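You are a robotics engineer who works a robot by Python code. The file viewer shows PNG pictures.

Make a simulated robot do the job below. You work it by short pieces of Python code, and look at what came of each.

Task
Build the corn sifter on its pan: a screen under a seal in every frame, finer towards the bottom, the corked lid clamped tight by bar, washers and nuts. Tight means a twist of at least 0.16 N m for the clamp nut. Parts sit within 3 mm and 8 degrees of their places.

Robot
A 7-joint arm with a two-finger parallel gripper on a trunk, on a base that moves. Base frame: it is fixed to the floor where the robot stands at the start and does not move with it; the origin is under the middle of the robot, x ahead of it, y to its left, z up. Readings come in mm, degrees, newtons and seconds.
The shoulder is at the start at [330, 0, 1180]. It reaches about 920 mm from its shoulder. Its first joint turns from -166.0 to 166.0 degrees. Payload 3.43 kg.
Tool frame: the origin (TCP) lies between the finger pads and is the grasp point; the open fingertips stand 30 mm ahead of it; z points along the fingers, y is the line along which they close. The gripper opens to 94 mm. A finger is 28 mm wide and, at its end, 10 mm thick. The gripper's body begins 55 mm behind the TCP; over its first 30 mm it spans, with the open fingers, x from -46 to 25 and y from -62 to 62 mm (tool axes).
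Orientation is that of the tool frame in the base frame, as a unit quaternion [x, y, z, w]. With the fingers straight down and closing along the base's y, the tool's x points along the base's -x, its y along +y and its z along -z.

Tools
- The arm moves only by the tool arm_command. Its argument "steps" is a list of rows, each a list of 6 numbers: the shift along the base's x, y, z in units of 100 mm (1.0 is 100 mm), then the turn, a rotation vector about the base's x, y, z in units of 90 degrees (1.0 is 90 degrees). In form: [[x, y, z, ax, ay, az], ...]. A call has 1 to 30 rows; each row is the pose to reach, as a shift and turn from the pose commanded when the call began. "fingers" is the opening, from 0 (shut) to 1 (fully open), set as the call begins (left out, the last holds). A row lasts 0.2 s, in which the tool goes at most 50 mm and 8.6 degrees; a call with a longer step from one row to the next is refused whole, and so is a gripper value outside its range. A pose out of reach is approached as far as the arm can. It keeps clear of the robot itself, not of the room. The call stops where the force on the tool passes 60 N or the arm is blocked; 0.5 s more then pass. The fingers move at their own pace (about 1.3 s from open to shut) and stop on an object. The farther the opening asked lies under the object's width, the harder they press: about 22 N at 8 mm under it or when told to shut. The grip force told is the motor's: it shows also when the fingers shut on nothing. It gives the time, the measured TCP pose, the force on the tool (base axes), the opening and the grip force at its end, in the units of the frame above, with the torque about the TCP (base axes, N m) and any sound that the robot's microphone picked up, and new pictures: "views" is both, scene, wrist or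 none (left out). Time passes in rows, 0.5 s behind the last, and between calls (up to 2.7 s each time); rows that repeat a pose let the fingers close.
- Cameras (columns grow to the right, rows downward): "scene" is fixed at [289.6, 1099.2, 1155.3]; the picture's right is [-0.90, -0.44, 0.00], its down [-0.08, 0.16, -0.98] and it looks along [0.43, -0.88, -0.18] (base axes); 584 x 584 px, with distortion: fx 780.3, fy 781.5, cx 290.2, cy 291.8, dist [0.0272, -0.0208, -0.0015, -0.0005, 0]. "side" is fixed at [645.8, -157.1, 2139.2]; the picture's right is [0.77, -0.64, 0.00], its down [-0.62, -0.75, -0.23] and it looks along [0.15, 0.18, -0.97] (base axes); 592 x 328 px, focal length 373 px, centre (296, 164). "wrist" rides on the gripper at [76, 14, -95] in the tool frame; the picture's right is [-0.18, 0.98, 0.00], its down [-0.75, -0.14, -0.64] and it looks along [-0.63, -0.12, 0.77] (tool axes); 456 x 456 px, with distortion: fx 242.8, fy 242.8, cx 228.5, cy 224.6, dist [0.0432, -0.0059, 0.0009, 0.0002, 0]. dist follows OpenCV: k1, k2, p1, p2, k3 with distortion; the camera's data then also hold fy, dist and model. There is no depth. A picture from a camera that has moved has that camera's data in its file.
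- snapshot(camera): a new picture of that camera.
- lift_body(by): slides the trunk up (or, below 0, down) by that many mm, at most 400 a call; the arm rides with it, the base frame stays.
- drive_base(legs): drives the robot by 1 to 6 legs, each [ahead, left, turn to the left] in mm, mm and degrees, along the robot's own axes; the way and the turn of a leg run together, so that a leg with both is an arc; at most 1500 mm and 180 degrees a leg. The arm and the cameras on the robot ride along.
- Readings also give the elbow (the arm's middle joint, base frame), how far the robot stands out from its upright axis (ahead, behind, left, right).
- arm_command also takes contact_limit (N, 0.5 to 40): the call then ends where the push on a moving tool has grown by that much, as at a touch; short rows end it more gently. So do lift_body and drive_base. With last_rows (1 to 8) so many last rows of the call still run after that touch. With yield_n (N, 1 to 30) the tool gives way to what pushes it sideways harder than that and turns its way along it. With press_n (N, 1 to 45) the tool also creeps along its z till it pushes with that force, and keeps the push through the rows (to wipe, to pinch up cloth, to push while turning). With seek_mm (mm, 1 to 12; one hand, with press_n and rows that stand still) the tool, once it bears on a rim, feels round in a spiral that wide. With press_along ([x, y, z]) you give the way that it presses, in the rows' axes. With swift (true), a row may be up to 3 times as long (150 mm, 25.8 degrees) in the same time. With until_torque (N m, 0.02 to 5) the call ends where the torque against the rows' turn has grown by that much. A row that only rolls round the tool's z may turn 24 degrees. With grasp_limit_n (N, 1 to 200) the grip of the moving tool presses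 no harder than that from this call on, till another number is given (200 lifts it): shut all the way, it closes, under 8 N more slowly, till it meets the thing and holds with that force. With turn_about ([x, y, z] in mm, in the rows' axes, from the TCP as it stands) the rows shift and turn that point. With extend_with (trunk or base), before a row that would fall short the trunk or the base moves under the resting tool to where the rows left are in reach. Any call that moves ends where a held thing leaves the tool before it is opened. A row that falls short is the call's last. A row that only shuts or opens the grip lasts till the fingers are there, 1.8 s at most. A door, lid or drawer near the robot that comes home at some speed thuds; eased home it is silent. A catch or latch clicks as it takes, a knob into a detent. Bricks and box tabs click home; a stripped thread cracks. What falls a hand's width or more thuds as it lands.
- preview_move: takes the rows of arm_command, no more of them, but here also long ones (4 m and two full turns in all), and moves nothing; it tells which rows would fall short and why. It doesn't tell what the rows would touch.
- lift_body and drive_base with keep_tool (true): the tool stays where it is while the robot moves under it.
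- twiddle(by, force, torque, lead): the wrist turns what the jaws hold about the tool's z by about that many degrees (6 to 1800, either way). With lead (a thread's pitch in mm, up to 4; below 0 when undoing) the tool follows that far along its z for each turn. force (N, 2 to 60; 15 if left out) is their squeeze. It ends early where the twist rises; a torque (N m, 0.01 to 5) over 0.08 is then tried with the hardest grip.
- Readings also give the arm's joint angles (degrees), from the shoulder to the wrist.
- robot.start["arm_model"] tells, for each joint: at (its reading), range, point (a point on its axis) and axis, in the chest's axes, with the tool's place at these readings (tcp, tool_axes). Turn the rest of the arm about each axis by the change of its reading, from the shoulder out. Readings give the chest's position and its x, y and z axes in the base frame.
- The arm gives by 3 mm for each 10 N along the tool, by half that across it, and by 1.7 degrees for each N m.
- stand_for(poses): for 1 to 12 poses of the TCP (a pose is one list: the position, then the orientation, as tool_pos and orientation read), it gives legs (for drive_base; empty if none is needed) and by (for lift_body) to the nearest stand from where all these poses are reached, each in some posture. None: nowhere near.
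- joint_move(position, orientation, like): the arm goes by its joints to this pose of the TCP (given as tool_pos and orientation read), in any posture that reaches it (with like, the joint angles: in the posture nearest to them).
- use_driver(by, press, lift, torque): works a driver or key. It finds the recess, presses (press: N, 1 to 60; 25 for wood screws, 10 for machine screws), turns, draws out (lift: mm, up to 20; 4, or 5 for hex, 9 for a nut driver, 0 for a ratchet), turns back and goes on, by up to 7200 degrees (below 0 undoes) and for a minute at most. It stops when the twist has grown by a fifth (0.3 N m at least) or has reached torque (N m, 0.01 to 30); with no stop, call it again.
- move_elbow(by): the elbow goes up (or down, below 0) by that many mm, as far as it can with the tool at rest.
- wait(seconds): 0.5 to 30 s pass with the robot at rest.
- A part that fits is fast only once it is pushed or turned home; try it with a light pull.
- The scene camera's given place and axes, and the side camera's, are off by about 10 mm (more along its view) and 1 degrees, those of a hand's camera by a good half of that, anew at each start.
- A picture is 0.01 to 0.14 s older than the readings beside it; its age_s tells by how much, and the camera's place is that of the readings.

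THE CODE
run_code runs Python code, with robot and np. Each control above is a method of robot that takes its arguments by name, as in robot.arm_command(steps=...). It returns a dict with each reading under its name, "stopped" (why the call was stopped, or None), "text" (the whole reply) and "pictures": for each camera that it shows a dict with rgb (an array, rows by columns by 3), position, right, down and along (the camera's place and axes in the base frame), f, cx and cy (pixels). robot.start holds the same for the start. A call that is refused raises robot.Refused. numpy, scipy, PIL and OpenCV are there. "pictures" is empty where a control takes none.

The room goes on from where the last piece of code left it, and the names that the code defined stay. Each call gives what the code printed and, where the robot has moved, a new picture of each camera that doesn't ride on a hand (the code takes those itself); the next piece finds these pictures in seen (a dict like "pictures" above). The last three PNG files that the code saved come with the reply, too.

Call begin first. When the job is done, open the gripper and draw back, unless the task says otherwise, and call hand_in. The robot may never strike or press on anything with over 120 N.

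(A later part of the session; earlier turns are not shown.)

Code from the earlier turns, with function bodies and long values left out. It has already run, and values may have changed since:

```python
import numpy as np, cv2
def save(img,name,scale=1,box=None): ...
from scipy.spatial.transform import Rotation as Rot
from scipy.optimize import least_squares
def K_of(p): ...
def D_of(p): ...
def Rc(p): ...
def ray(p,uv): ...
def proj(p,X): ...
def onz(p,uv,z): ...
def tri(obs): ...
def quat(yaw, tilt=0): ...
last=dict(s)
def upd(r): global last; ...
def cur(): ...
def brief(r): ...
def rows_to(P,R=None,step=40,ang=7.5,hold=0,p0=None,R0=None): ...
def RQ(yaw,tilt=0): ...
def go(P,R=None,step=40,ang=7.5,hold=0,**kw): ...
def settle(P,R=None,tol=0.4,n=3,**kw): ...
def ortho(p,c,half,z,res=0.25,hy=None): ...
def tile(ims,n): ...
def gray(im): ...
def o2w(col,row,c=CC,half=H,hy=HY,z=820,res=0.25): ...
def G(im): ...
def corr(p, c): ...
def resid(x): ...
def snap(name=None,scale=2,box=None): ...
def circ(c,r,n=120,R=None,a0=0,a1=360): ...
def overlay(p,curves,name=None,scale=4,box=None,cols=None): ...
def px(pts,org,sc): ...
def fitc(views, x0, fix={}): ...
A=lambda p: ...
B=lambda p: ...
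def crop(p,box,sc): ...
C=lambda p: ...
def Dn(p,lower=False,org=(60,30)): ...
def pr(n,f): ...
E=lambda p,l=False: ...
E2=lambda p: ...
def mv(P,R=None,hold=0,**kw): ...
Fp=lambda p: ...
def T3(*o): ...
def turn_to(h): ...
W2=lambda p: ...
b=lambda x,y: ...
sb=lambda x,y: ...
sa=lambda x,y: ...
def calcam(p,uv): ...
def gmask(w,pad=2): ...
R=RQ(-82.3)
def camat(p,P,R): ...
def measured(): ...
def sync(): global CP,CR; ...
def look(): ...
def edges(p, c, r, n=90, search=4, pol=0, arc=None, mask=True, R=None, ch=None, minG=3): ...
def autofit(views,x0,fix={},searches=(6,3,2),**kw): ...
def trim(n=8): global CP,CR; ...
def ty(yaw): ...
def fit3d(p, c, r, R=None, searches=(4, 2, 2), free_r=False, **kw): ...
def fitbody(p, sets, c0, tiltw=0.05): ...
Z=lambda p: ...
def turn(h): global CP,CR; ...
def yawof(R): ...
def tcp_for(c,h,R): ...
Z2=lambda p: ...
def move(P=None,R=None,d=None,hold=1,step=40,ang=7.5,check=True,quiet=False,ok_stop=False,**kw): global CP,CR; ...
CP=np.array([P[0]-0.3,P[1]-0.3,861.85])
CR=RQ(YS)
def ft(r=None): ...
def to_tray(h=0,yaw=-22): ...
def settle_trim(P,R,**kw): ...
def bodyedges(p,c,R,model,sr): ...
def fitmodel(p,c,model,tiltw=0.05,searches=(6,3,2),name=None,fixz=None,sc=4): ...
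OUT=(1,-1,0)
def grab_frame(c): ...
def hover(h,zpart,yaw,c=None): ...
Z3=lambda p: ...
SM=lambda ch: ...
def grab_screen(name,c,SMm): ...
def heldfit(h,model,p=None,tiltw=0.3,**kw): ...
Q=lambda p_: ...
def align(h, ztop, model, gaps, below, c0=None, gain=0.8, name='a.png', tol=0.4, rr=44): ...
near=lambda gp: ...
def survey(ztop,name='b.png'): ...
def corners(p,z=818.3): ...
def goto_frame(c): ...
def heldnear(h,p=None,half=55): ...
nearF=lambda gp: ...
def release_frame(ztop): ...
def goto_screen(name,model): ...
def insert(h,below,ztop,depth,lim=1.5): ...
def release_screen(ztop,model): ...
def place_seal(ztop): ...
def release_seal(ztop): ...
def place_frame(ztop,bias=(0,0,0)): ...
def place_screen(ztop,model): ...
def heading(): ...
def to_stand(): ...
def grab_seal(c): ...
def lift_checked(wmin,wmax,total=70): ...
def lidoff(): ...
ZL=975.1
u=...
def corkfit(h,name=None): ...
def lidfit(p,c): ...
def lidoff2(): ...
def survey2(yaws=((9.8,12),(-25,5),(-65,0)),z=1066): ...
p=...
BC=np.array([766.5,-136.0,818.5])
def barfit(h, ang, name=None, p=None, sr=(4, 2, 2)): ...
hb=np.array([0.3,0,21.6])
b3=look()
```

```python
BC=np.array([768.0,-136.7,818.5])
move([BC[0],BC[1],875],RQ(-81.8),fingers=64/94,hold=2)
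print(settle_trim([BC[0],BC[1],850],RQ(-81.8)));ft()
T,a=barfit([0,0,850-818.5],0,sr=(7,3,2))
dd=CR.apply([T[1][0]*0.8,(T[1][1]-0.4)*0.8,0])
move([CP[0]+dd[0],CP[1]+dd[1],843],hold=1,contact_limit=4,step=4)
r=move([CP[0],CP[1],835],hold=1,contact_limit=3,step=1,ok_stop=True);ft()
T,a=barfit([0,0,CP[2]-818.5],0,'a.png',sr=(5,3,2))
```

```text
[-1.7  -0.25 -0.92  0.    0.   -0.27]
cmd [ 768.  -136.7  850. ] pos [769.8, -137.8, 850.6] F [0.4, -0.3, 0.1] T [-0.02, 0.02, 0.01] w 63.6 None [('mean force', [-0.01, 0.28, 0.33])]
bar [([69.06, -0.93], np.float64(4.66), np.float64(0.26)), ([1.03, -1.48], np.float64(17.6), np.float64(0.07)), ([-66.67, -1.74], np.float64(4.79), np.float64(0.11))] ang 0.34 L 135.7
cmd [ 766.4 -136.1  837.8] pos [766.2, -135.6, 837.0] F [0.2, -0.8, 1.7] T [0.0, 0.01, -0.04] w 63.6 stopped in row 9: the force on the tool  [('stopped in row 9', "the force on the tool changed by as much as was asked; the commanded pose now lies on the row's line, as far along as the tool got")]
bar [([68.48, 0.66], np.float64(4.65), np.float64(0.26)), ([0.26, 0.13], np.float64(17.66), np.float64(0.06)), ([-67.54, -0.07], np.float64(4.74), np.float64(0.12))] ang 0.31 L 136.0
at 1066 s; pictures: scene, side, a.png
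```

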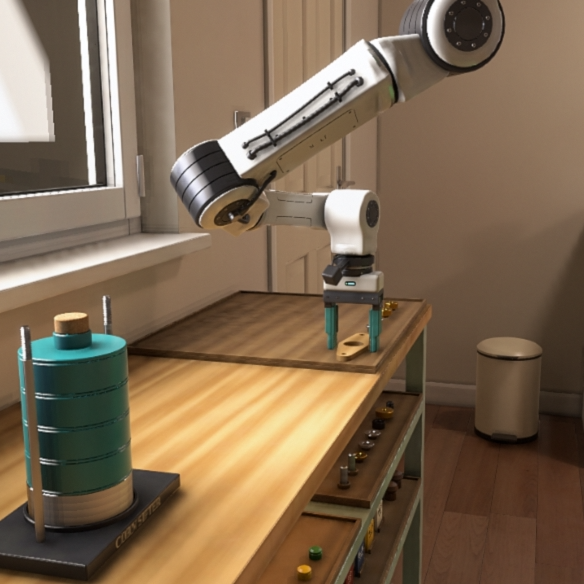

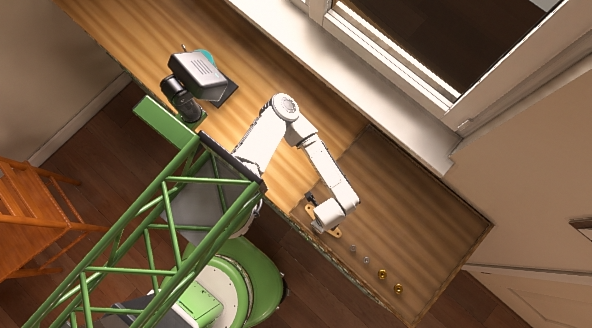

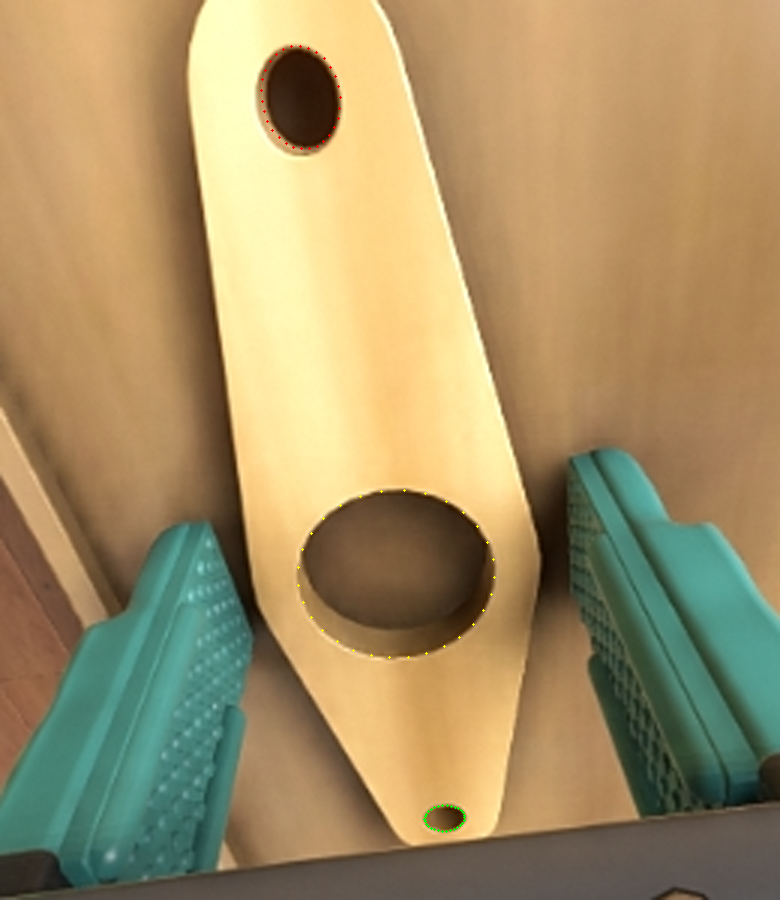

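```python
move(d=(0,0,0.7),hold=2);ft()
move(fingers=56/94,hold=4)
move(fingers=0,hold=5);ft()
hb=np.array([0,0.4,20.0])
T,a=barfit(hb,0.3)
for dz in (2,3,4,4,4,4,4,4,4,5,5,5,8,8):
    move(d=(0,0,dz),step=2,hold=1);print(round(CP[2]-838.5,1),last['grip_width'],end=' ');T,a=barfit(hb,0.3,'a.png')
    assert 48<last['grip_width']<54
```

```text
cmd [ 766.4 -136.1  838.5] pos [767.7, -135.8, 839.3] F [-0.3, 0.1, 0.1] T [-0.01, 0.01, -0.01] w 63.6 None [('mean force', [-0.15, 0.08, 0.11])]
cmd [ 766.4 -136.1  838.5] pos [766.4, -136.9, 839.3] F [-1.1, -0.1, 1.4] T [-0.01, 0.04, 0.03] w 50.4 None [('mean force', [0.02, -0.3, 0.35])]
bar [([68.74, 0.93], np.float64(4.77), np.float64(0.23)), ([0.63, 0.62], np.float64(17.62), np.float64(0.06)), ([-67.01, 0.48], np.float64(4.78), np.float64(0.12))] ang 0.19 L 135.8
2.0 50.4 bar [([68.74, 0.94], np.float64(4.77), np.float64(0.23)), ([0.62, 0.63], np.float64(17.61), np.float64(0.07)), ([-67.01, 0.46], np.float64(4.78), np.float64(0.12))] ang 0.2 L 135.8
5.0 50.4 bar [([68.83, 1.03], np.float64(4.7), np.float64(0.21)), ([0.62, 0.63], np.float64(17.61), np.float64(0.08)), ([-67.01, 0.46], np.float64(4.78), np.float64(0.11))] ang 0.24 L 135.8
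9.0 50.4 bar [([68.78, 1.08], np.float64(4.77), np.float64(0.24)), ([0.62, 0.64], np.float64(17.6), np.float64(0.1)), ([-66.99, 0.46], np.float64(4.78), np.float64(0.11))] ang 0.26 L 135.8
13.0 50.4 bar [([68.72, 1.08], np.float64(4.82), np.float64(0.24)), ([0.63, 0.68], np.float64(17.6), np.float64(0.09)), ([-67.0, 0.46], np.float64(4.77), np.float64(0.11))] ang 0.26 L 135.7
17.0 50.4 bar [([68.68, 1.02], np.float64(4.87), np.float64(0.22)), ([0.64, 0.73], np.float64(17.6), np.float64(0.09)), ([-67.0, 0.48], np.float64(4.78), np.float64(0.12))] ang 0.23 L 135.7
21.0 50.4 bar [([68.72, 0.95], np.float64(4.87), np.float64(0.25)), ([0.67, 0.63], np.float64(17.61), np.float64(0.11)), ([-67.02, 0.38], np.float64(4.73), np.float64(0.11))] ang 0.24 L 135.7
25.0 50.4 bar [([68.72, 0.98], np.float64(4.87), np.float64(0.24)), ([0.67, 0.71], np.float64(17.62), np.float64(0.1)), ([-67.02, 0.39], np.float64(4.74), np.float64(0.11))] ang 0.25 L 135.7
29.0 50.4 bar [([68.48, 0.76], np.float64(5.08), np.float64(0.04)), ([0.7, 0.75], np.float64(17.63), np.float64(0.11)), ([-67.01, 0.45], np.float64(4.75), np.float64(0.11))] ang 0.13 L 135.5
33.0 50.4 bar [([68.59, 0.98], np.float64(4.95), np.float64(0.18)), ([0.67, 0.89], np.float64(17.63), np.float64(0.12)), ([-66.99, 0.49], np.float64(4.74), np.float64(0.13))] ang 0.21 L 135.6
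38.0 50.4 bar [([68.7, 1.01], np.float64(4.87), np.float64(0.26)), ([0.71, 0.74], np.float64(17.65), np.float64(0.11)), ([-66.98, 0.35], np.float64(4.75), np.float64(0.11))] ang 0.28 L 135.7
43.0 50.4 bar [([68.49, 0.87], np.float64(5.03), np.float64(0.03)), ([0.7, 0.92], np.float64(17.63), np.float64(0.14)), ([-66.98, 0.53], np.float64(4.69), np.float64(0.13))] ang 0.14 L 135.5
48.0 50.4 bar [([68.48, 0.8], np.float64(5.07), np.float64(0.04)), ([0.72, 0.83], np.float64(17.67), np.float64(0.12)), ([-66.99, 0.5], np.float64(4.73), np.float64(0.13))] ang 0.12 L 135.5
56.0 50.4 bar [([68.48, 0.75], np.float64(5.07), np.float64(0.04)), ([0.72, 0.81], np.float64(17.67), np.float64(0.1)), ([-66.98, 0.35], np.float64(4.75), np.float64(0.11))] ang 0.17 L 135.5
64.0 50.4 bar [([68.48, 0.78], np.float64(5.08), np.float64(0.04)), ([0.71, 0.87], np.float64(17.67), np.float64(0.1)), ([-66.98, 0.46], np.float64(4.73), np.float64(0.12))] ang 0.14 L 135.5
at 1082 s; pictures: scene, side, a.png
```

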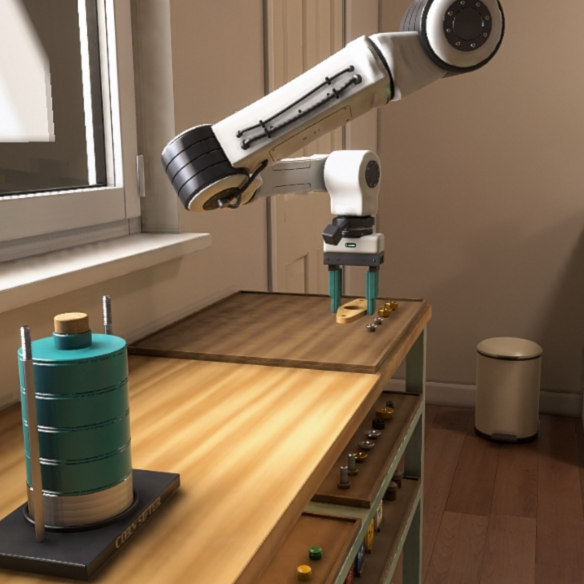

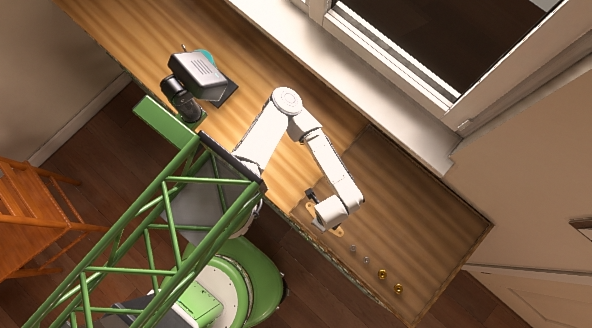

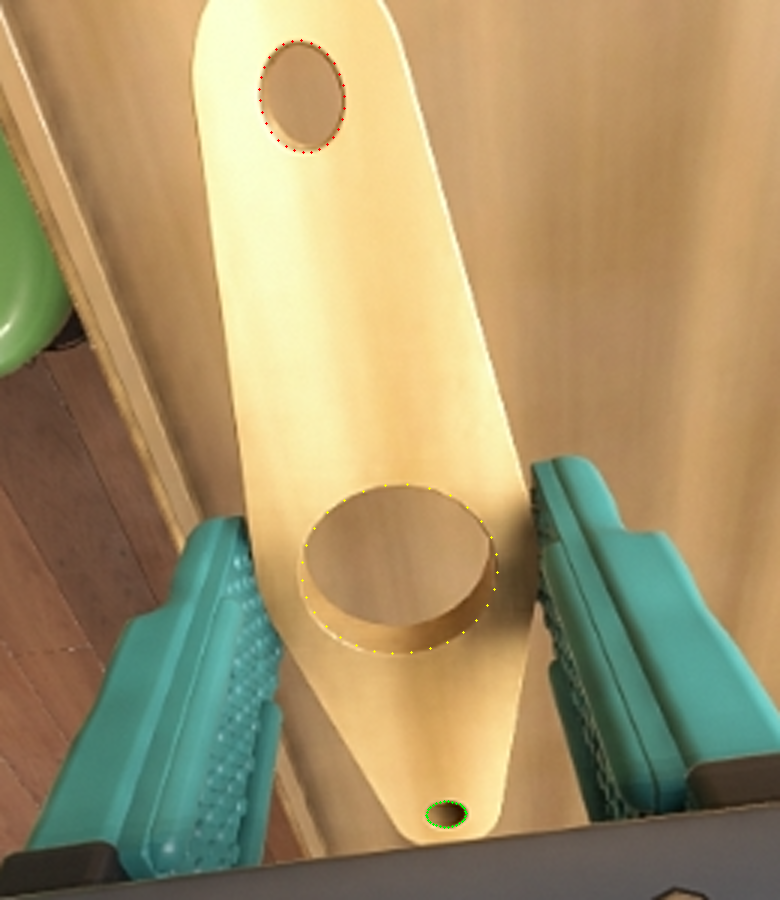

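```python
hb=np.array([0.45,0.6,20.45])
move([840,-110,915],step=8,hold=1);print(last['grip_width'])
move([900,-70,1000],step=15,hold=1);print(last['grip_width'])
P=np.array([248,-49,0])+Rot.from_euler('z',heading(),degrees=True).apply([672,-120,1100])
move(P,step=15,hold=1);T,a=barfit(hb,0.15)
turn(60);ft()
T,a=barfit(hb,0.15)
RM=np.array([780.0,548.2])
R=RQ(-80.2)
move([RM[0]-24,RM[1]-4,1105],R,hold=1,step=20,ang=5)
u=CR.apply([np.cos(np.radians(0.15)),np.sin(np.radians(0.15)),0]);print(np.degrees(np.arctan2(u[1],u[0]))-90)
for z in (1098,1090,1083): move([RM[0]-24,RM[1]-4,z],hold=0)
print(trim(3));move([RM[0]-24,RM[1]-4,1075],R,hold=3);ft()
p=look();save(p['rgb'],'b.png',3,(100,0,360,300))
```

```text
50.4
50.4
bar [([68.52, 3.84], np.float64(4.97), np.float64(0.07)), ([1.52, 1.0], np.float64(17.4), np.float64(0.17)), ([-65.25, -2.26], np.float64(4.62), np.float64(0.11))] ang 2.61 L 133.9
cmd [ 695.1  470.6 1099.3] pos [694.6, 470.7, 1098.8] F [0.3, 0.3, -0.7] T [0.02, -0.03, 0.0] w 50.9 None []
bar [([68.14, 3.84], np.float64(4.91), np.float64(0.1)), ([1.03, 0.92], np.float64(17.33), np.float64(0.18)), ([-65.4, -2.29], np.float64(4.57), np.float64(0.07))] ang 2.63 L 133.7
9.650000000000006
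[-0.13 -0.83  0.03 -0.09  0.07  0.02]
cmd [ 756.   544.2 1075. ] pos [756.8, 544.8, 1076.0] F [0.0, 0.4, -0.5] T [0.02, 0.0, 0.02] w 50.9 None [('mean force', [0.01, 0.01, -0.65])]
at 1097 s; pictures: scene, side, b.png
```

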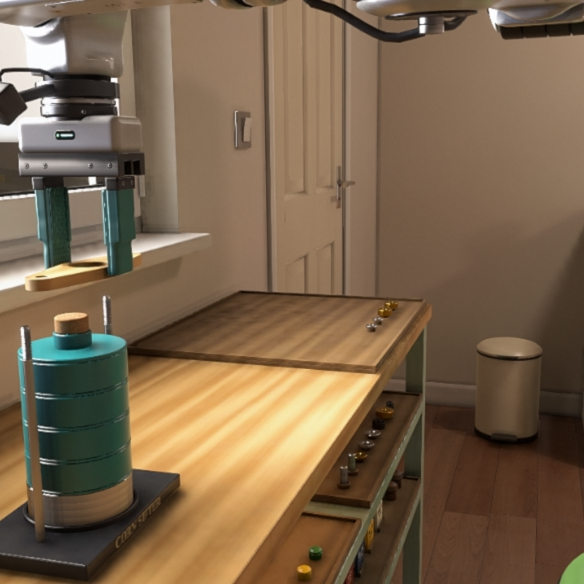

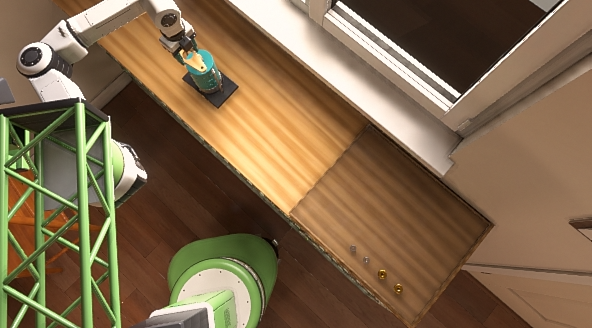

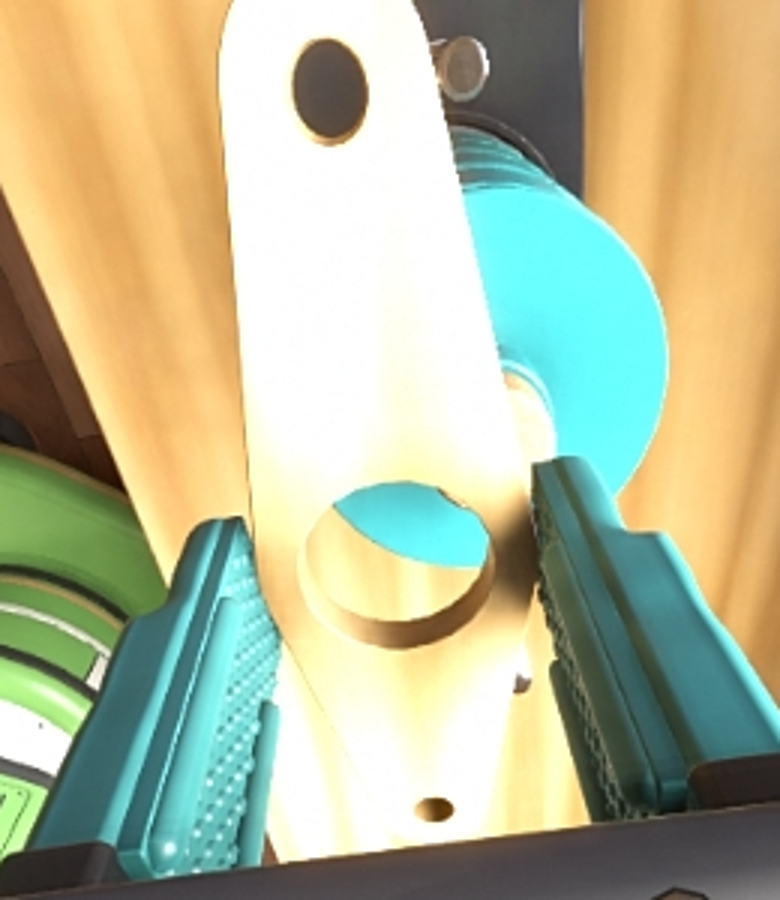

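```python
def barpose(p,x0,name=None,srs=(4,2,2),tw=0.02):
    x=np.array(x0,float)
    o=CR.inv().apply(np.array(p['position'])-CP)
    for sr in srs:
        Rb=Rot.from_euler('ZYX',[x[3],x[4],x[5]],degrees=True);sets=[]
        for s_,r_ in ((1,5.0),(0,17.7),(-1,4.9)):
            cc=CP+CR.apply(x[:3]+Rb.apply([68*s_,0,0]))
            uv=edges(p,cc,r_,n=40 if s_ else 60,search=sr,pol=1,mask=False,R=CR*Rb)
            sets.append((CR.inv().apply(ray(p,uv)),s_,r_))
        def f(y):
            Rb=Rot.from_euler('ZYX',y[3:6],degrees=True);n=Rb.apply([0,0,1]);out=[]
            for d,s_,r_ in sets:
                cc=y[:3]+Rb.apply([68*s_,0,0]);t=((cc-o)@n)/(d@n)
                out.append(np.linalg.norm(o+d*t[:,None]-cc,axis=1)-r_)
            return np.r_[np.concatenate(out),y[4:6]*tw]
        s=least_squares(f,x,loss='soft_l1',f_scale=0.15);x=s.x
    Rb=Rot.from_euler('ZYX',x[3:6],degrees=True)
    print('barpose',x.round(2),'res',np.median(np.abs(s.fun)).round(2),[len(q[0]) for q in sets])
    if name: overlay(p,[circ(CP+CR.apply(x[:3]+Rb.apply([68*s_,0,dz])),r_,30,R=CR*Rb) for dz in (0,10) for s_,r_ in ((1,5.0),(0,17.7),(-1,4.9))],name,4,(140,0,300,290))
    return x
xb=barpose(p,[0.2,0.7,22.4,2.6,0,0],'a.png')
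barpose(p,[0.2,0.7,22.4,2.6,0,0],tw=10)
save(seen['scene']['rgb'],'c.png',6,(0,230,160,350))
```

```text
barpose [ 0.25  0.8  22.36  2.68  0.11 -1.27] res 0.23 [38, 50, 39]
barpose [ 0.25  0.87 22.38  2.74  0.   -0.  ] res 0.23 [39, 50, 38]
at 1097 s; pictures: a.png, c.png
```

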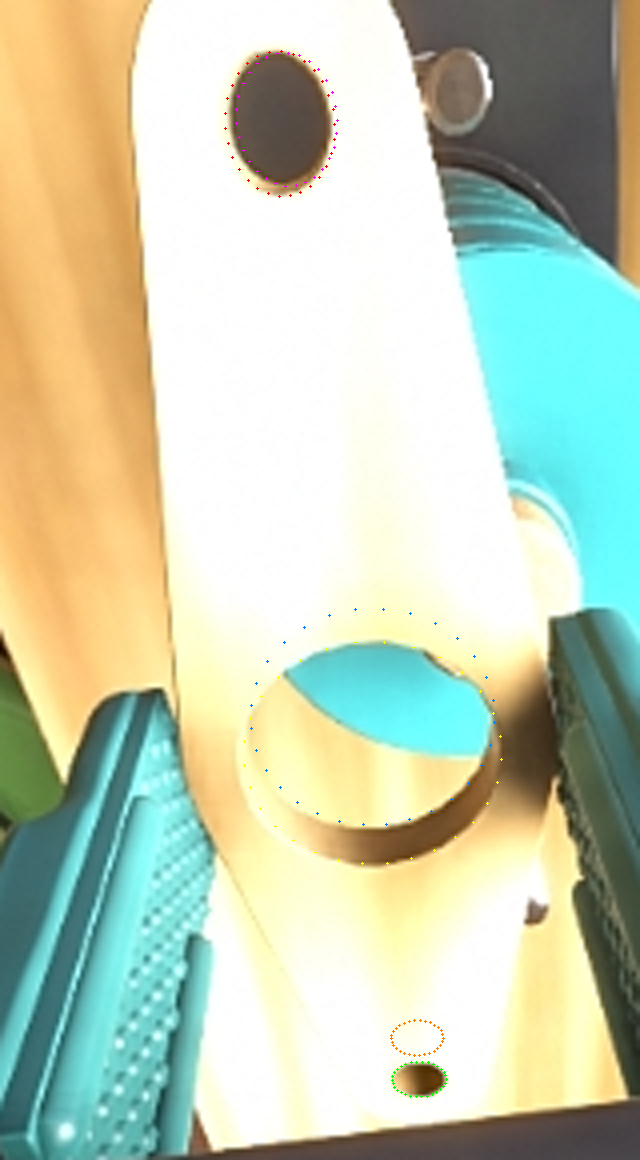

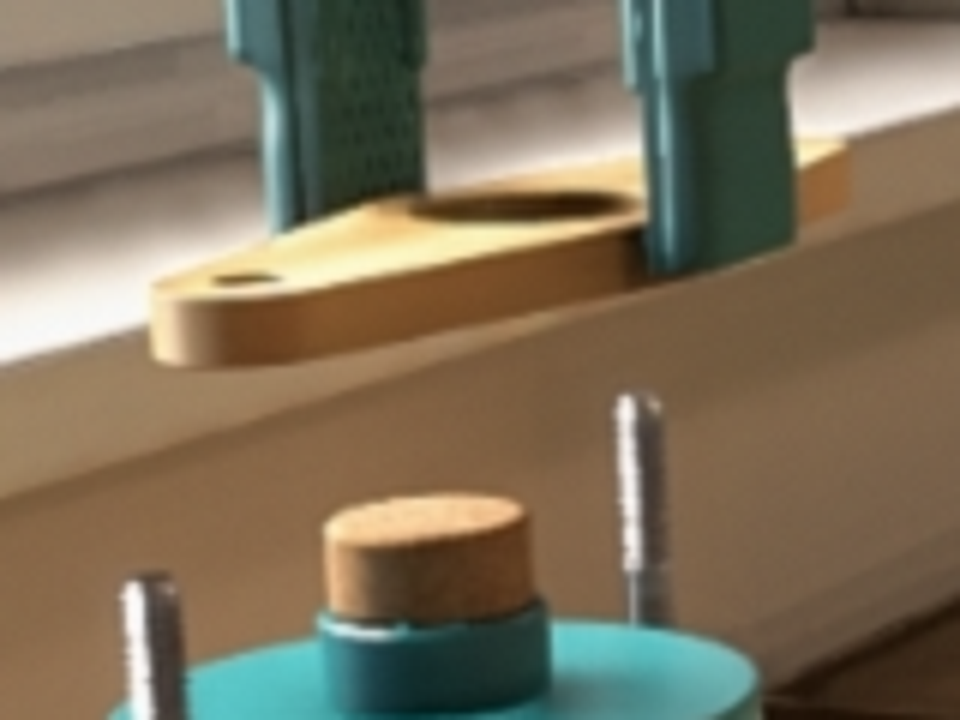

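```python
tL=autofit([p],[768.6,615,1010.3,4],{2:1010.3},searches=(6,3,2),n=40,mask=False,arc=(-100,100));print(tL)
xb=np.array([0.25,0.8,22.4,2.65,0,0])
def barw(x):
    Rb=Rot.from_euler('ZYX',x[3:6],degrees=True);return [CP+CR.apply(x[:3]+Rb.apply([68*s_,0,0])) for s_ in (1,0,-1)]
R=RQ(-77.55);u=R.apply(Rot.from_euler('z',2.65,degrees=True).apply([1,0,0]));print(np.degrees(np.arctan2(u[1],u[0]))-90)
P=np.array([RM[0],RM[1],1010.3+14+10])-R.apply(xb[:3])
move([P[0],P[1],1068],R,hold=0,step=10,ang=2)
move(P,hold=3,step=5,contact_limit=4);ft()
p=look();xb=barpose(p,xb,tw=0.3)
W=barw(xb);print(np.round(W,1))
tL=autofit([p],[768.4,615.2,1010.3,3.0],{2:1010.3},searches=(4,2,2),n=40,mask=False);print(tL)
overlay(p,[circ(tL[0][:3],tL[0][3],24),circ([*W[0][:2],1010.3],3,24)],'a.png',12,(180,0,260,60))
save(p['rgb'],'b.png',3,(100,0,360,300))
```

```text
(array([ 768.40973336,  613.68069406, 1010.3       ,    3.95986071]), np.float64(0.05261389324545381), 40)
9.799999999999997
cmd [ 779.3  547.8 1056.7] pos [778.9, 547.6, 1058.6] F [-1.1, -0.3, -0.2] T [0.0, -0.01, 0.03] w 50.9 None [('mean force', [0.26, -0.15, -0.3])]
barpose [ 0.32  0.84 22.27  2.76  0.06 -0.39] res 0.19 [39, 51, 40]
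[[ 768.6  615.3 1034.5]
 [ 780.   548.3 1034.4]
 [ 791.5  481.2 1034.4]]
(array([ 768.79713337,  614.72506855, 1010.3       ,    2.93811297]), np.float64(0.1522688352305854), 37)
at 1100 s; pictures: scene, side, a.png, b.png
```

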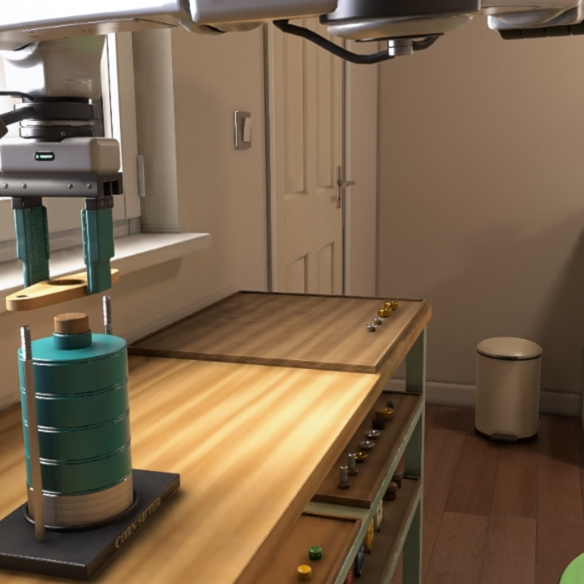

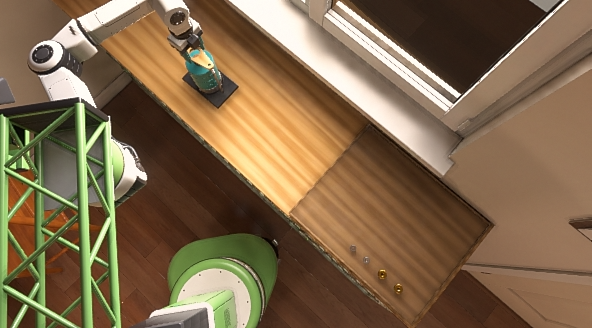

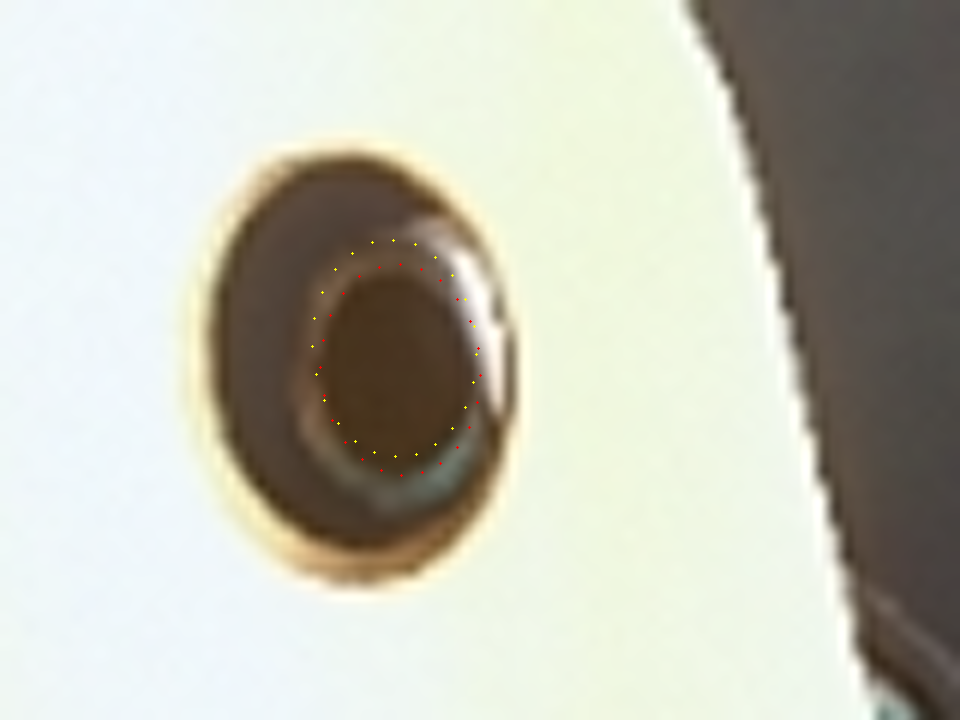

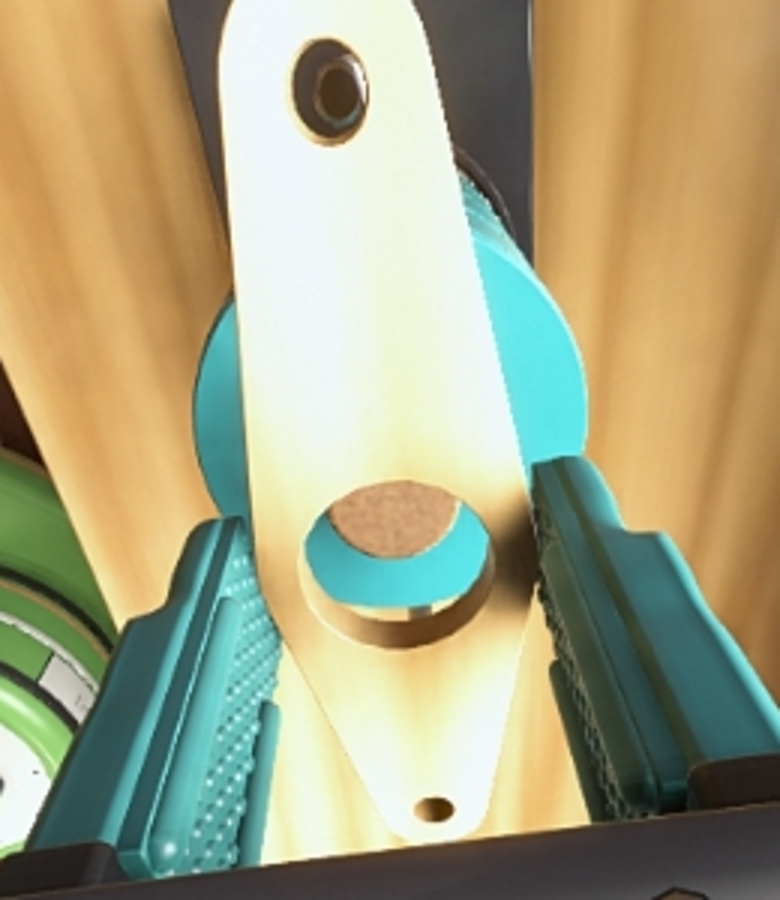

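```python
def barchk(name='a.png'):
    global xb
    p=look();xb=barpose(p,xb,tw=0.3);W=barw(xb)
    tL=autofit([p],[*W[0][:2],1010.3,3.0],{2:1010.3},searches=(4,2,2),n=40,mask=False)
    f=fitmodel(p,[779.2,547.4,ZL-0.3],[(0,48,OUT,62,18),(0,48,OUT,-55,30)],tiltw=30,fixz=ZL-0.3,searches=(4,2,2))
    print('L rod - hole',(tL[0][:2]-W[0][:2]).round(2),tL[0][3].round(2),'disc - centre',(f[0][:2]-W[1][:2]).round(2),f[2])
    u=(W[0]-W[2])/136;v=np.array([u[1],-u[0],0])
    ln=lambda s:np.array([[W[2][0],W[2][1],z]+v*s for z in np.arange(900,1011,3.)])
    overlay(p,[ln(4),ln(-4),circ(f[0],48),circ([*W[1][:2],1003.3],15,40)],name,6,(155,90,305,230))
    return p,tL[0][:2]-W[0][:2],f[0][:2]-W[1][:2]
p,eL,eC=barchk()
```

```text
barpose [ 0.3   0.87 22.32  2.73  0.05 -0.44] res 0.2 [39, 51, 40]
L rod - hole [ 0.23 -0.57] 2.93 disc - centre [-0.67 -2.29] [(12, 0.01, 0.13), (17, -0.0, 0.04)]
at 1100 s; pictures: a.png
```

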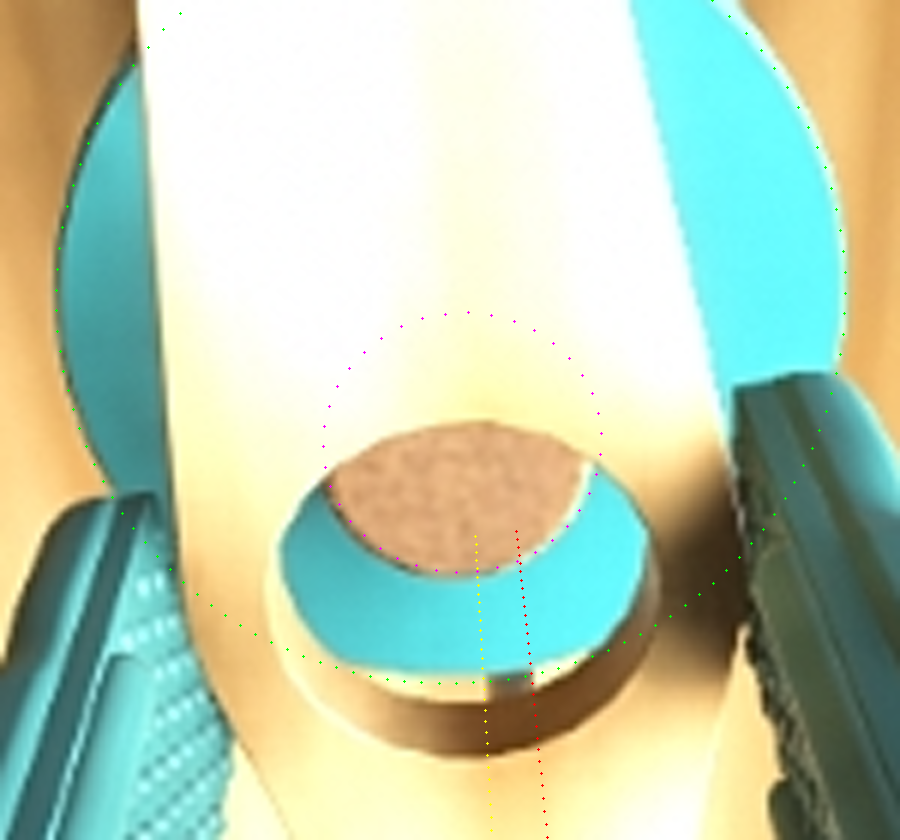

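```python
zt=1010.3+10+xb[2]   # TCP z at which the underside meets the rod tips
move([CP[0],CP[1]-0.7,zt+3],hold=2,step=3,contact_limit=3);ft()
p,eL,eC=barchk()
d=eL-np.array([0.3,0.3])
if np.linalg.norm(d)>0.4:
    move(d=(0.8*d[0],0.8*d[1],0),hold=2);p,eL,eC=barchk()
assert np.linalg.norm(eL)<1.0
r=move([CP[0],CP[1],zt-7],hold=1,step=1,contact_limit=2.5,ok_stop=True,check=False);ft();print('depth',zt-CP[2])
p=look();barpose(p,xb,tw=0.02);save(p['rgb'],'b.png',3,(100,0,360,300))
s=robot.snapshot(camera='scene')['pictures']['scene'];save(s['rgb'],'c.png',6,(0,260,160,380))
```

```text
cmd [ 779.3  547.1 1045.6] pos [778.0, 548.8, 1046.5] F [0.4, 0.5, 0.0] T [-0.01, -0.01, 0.0] w 50.9 None [('mean force', [-0.16, 0.03, -0.05])]
barpose [ 0.25  0.81 22.39  2.75  0.09 -0.94] res 0.23 [39, 52, 37]
L rod - hole [ 1.12 -1.03] 3.24 disc - centre [-0.08 -2.49] [(12, 0.08, 0.19), (17, -0.0, 0.09)]
barpose [ 0.3   0.8  22.25  2.76  0.11 -0.48] res 0.18 [40, 51, 40]
L rod - hole [-0.06  0.2 ] 2.95 disc - centre [-0.81 -1.39] [(12, 0.08, 0.09), (16, 0.03, 0.17)]
cmd [ 779.9  546.  1035.6] pos [780.1, 548.0, 1037.3] F [0.1, 0.0, -0.7] T [-0.03, 0.03, 0.0] w 50.9 None []
depth 7.0
barpose [ 0.28  0.66 22.33  2.81  0.06 -0.76] res 0.17 [40, 57, 36]
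at 1104 s; pictures: scene, side, a.png, b.png, c.png
```

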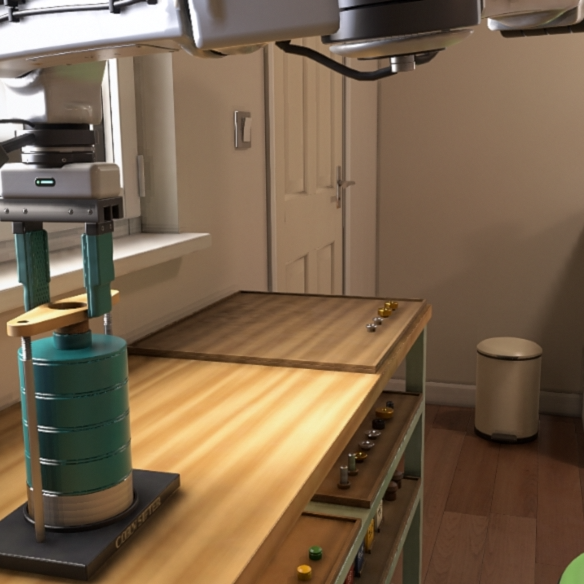

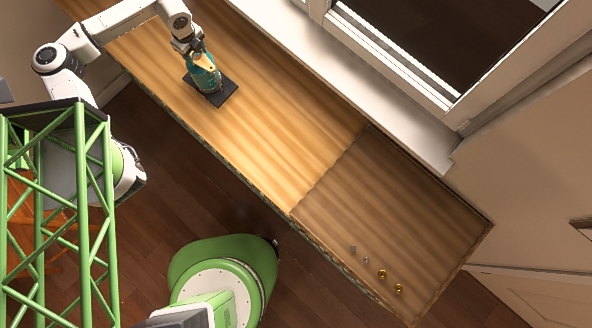

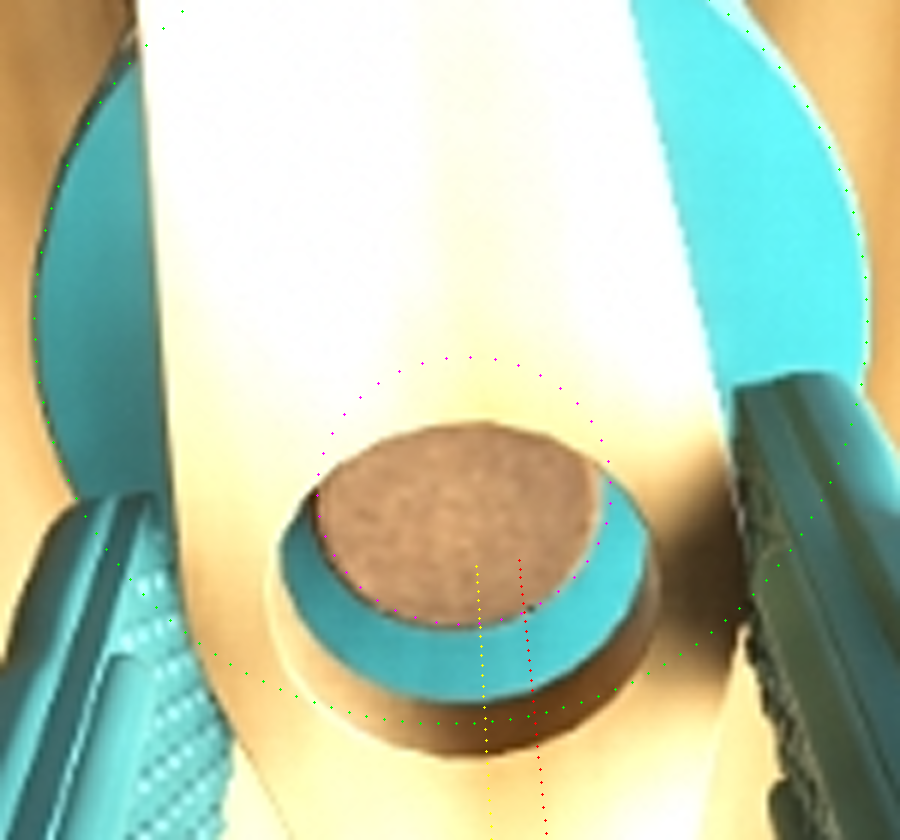

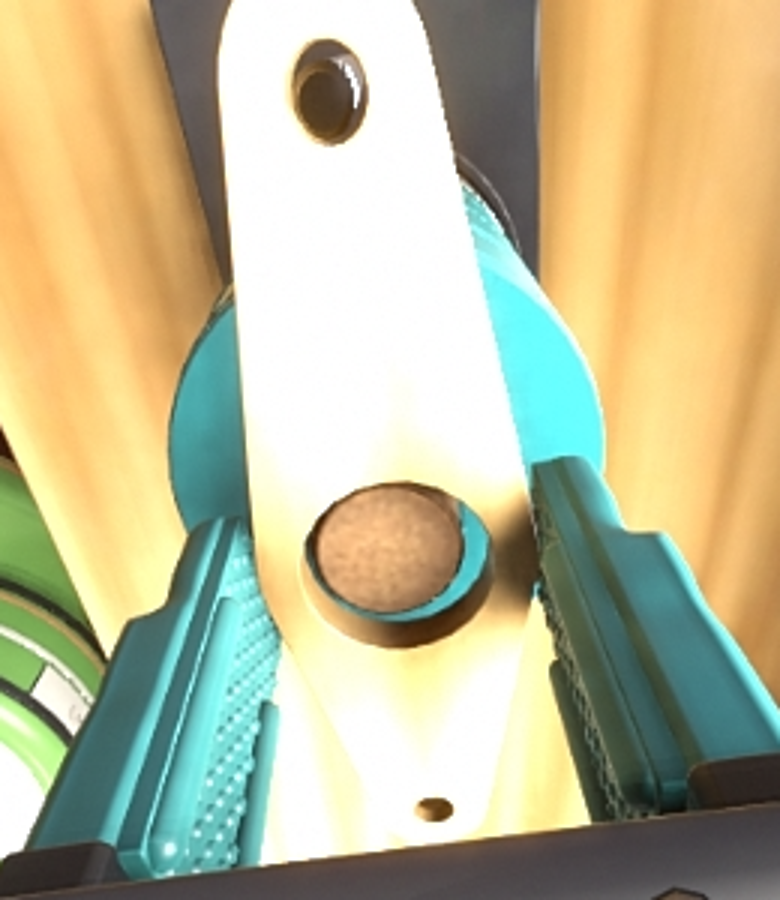

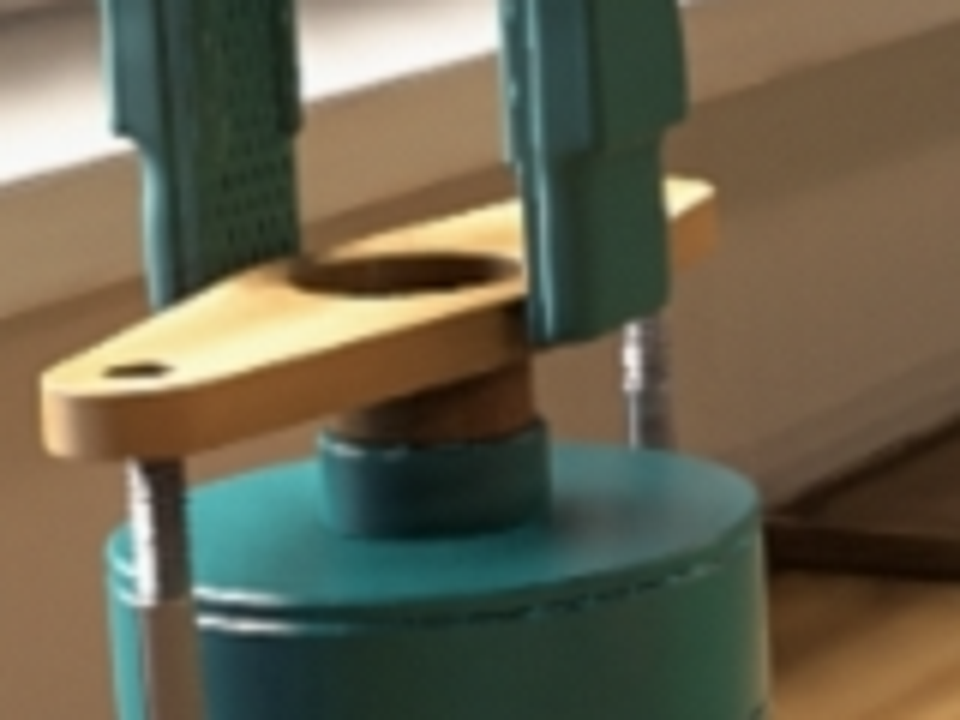

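```python
r=move([CP[0]-0.7,CP[1]-0.5,zt-10],hold=1,step=1,contact_limit=3,ok_stop=True,check=False);ft()
r=move([CP[0],CP[1],zt-19],hold=2,step=1.5,contact_limit=3,ok_stop=True,check=False);ft();print('depth',zt-CP[2])
p,eL,eC=barchk()
W=barw(xb);ck=autofit([p],[*W[1][:2],1003.3,14],{2:1003.3},searches=(4,2,2),n=60,mask=False);print('cork',ck,ck[0][:2]-W[1][:2])
save(p['rgb'],'b.png',3,(100,0,360,300))
```

```text
cmd [ 779.2  545.5 1032.6] pos [779.6, 546.7, 1033.4] F [-0.3, 1.4, -0.1] T [-0.01, 0.03, 0.03] w 50.9 None []
cmd [ 779.2  545.5 1023.6] pos [779.3, 546.4, 1024.1] F [0.1, 0.0, -0.3] T [0.02, -0.04, 0.01] w 50.9 None [('mean force', [0.12, 0.09, -0.57])]
depth 19.0
barpose [ 0.4   0.62 21.77  2.58  0.28 -0.29] res 0.1 [40, 60, 31]
L rod - hole [-0.42  0.19] 4.05 disc - centre [-0.27 -1.53] [(12, 0.03, 0.15), (16, -0.05, 0.26)]
cork (array([ 780.63682624,  544.4163976 , 1003.3       ,   15.25682052]), np.float64(0.3964504594493189), 60) [ 0.89437268 -1.62451041]
at 1108 s; pictures: scene, side, a.png, b.png
```

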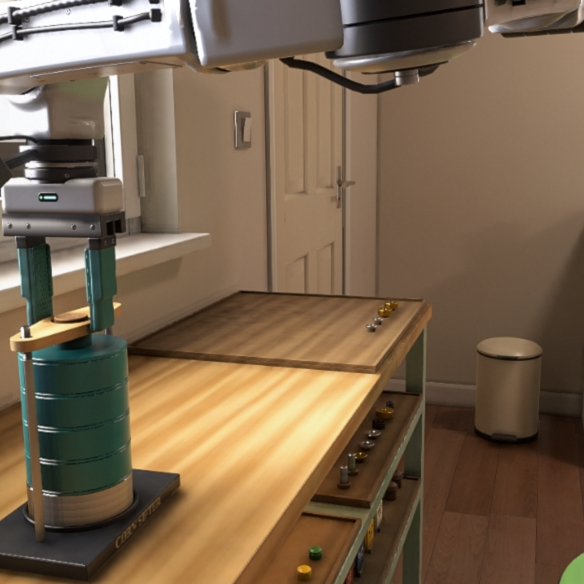

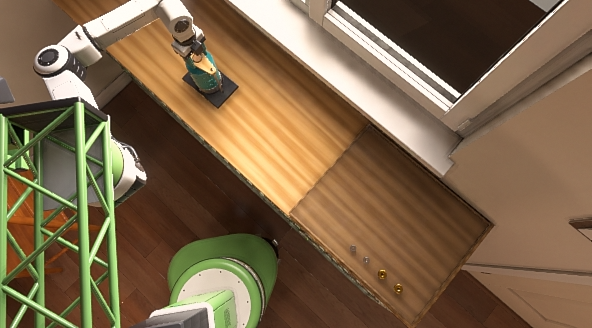

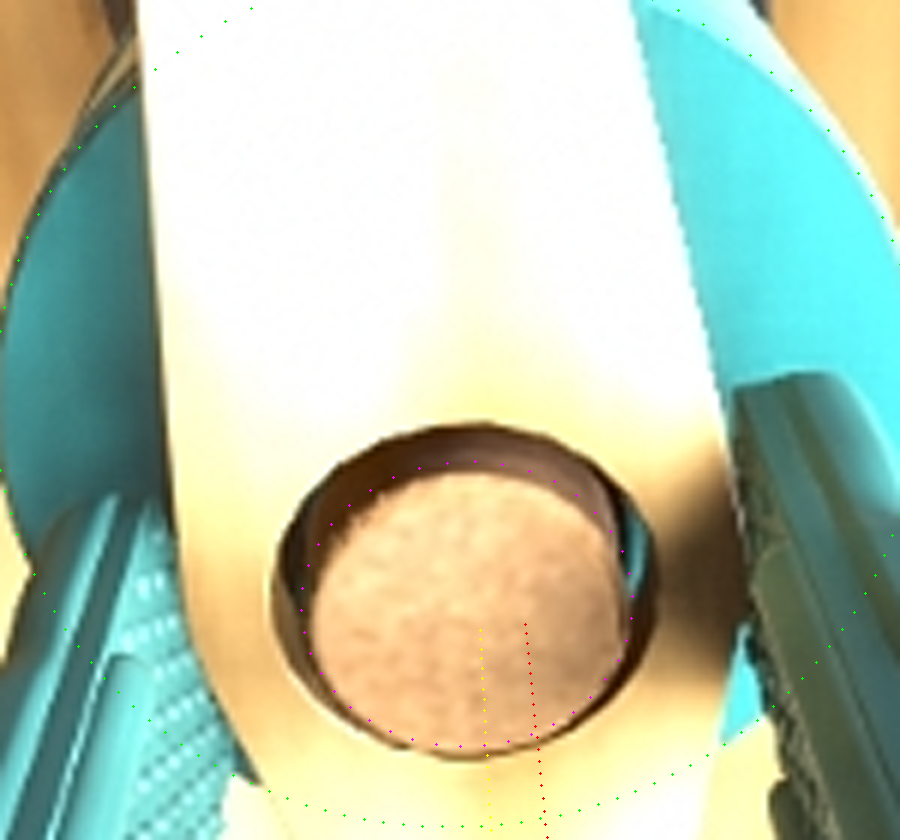

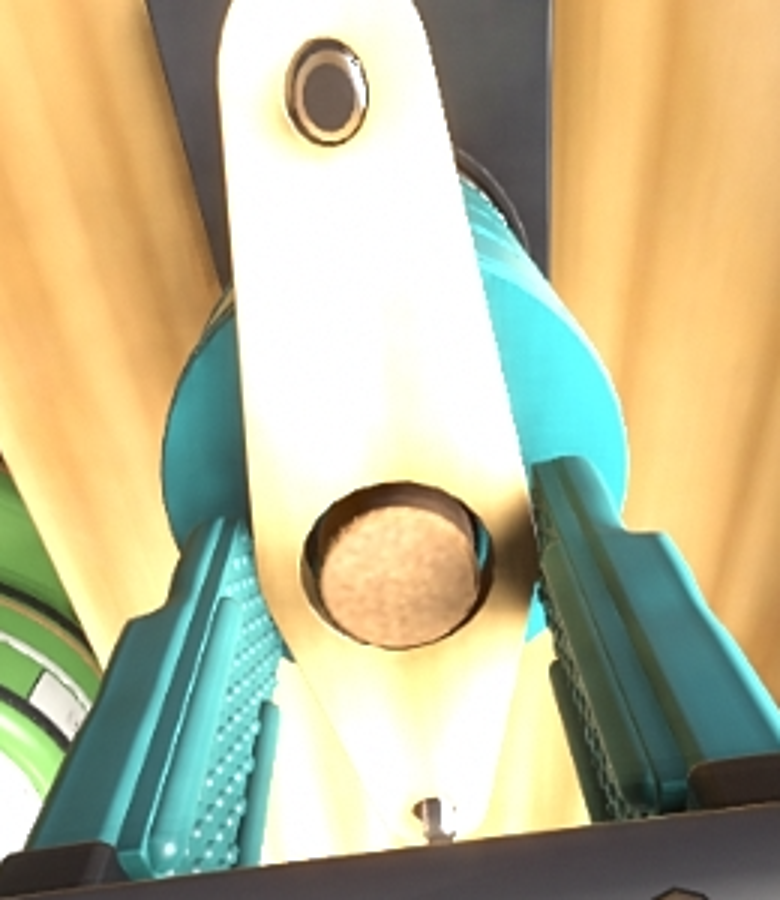

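```python
move(d=(0.1,-0.6,0),hold=1)
r=move([CP[0],CP[1],zt-27],hold=2,step=1,contact_limit=3,ok_stop=True,check=False);ft();print('depth',zt-CP[2])
if not r['stopped']:
    r=move([CP[0],CP[1],zt-40],hold=1,step=1.2,contact_limit=3,ok_stop=True,check=False);ft();print('depth',zt-CP[2],'underside',CP[2]-xb[2]-10)
p=look();barpose(p,xb,tw=0.02);save(p['rgb'],'b.png',3,(100,0,360,300))
s=robot.snapshot(camera='scene')['pictures']['scene'];save(s['rgb'],'c.png',6,(0,270,160,390))
```

```text
cmd [ 779.3  544.9 1015.6] pos [779.3, 545.6, 1016.1] F [-0.8, -0.1, -0.6] T [-0.01, 0.0, 0.03] w 50.9 None [('mean force', [0.2, 0.27, -0.07])]
depth 27.0
cmd [ 779.3  544.9 1008.8] pos [779.6, 545.6, 1008.7] F [1.7, 2.0, 1.4] T [0.06, -0.05, 0.06] w 50.9 stopped in row 8: the force on the tool  [('stopped in row 8', "the force on the tool changed by as much as was asked; the commanded pose now lies on the row's line, as far along as the tool got")]
depth 33.77567054629833 underside 977.0715973105621
barpose [ 0.57  0.64 21.67  2.64  0.16 -0.15] res 0.13 [40, 40, 35]
at 1113 s; pictures: scene, side, b.png, c.png
```

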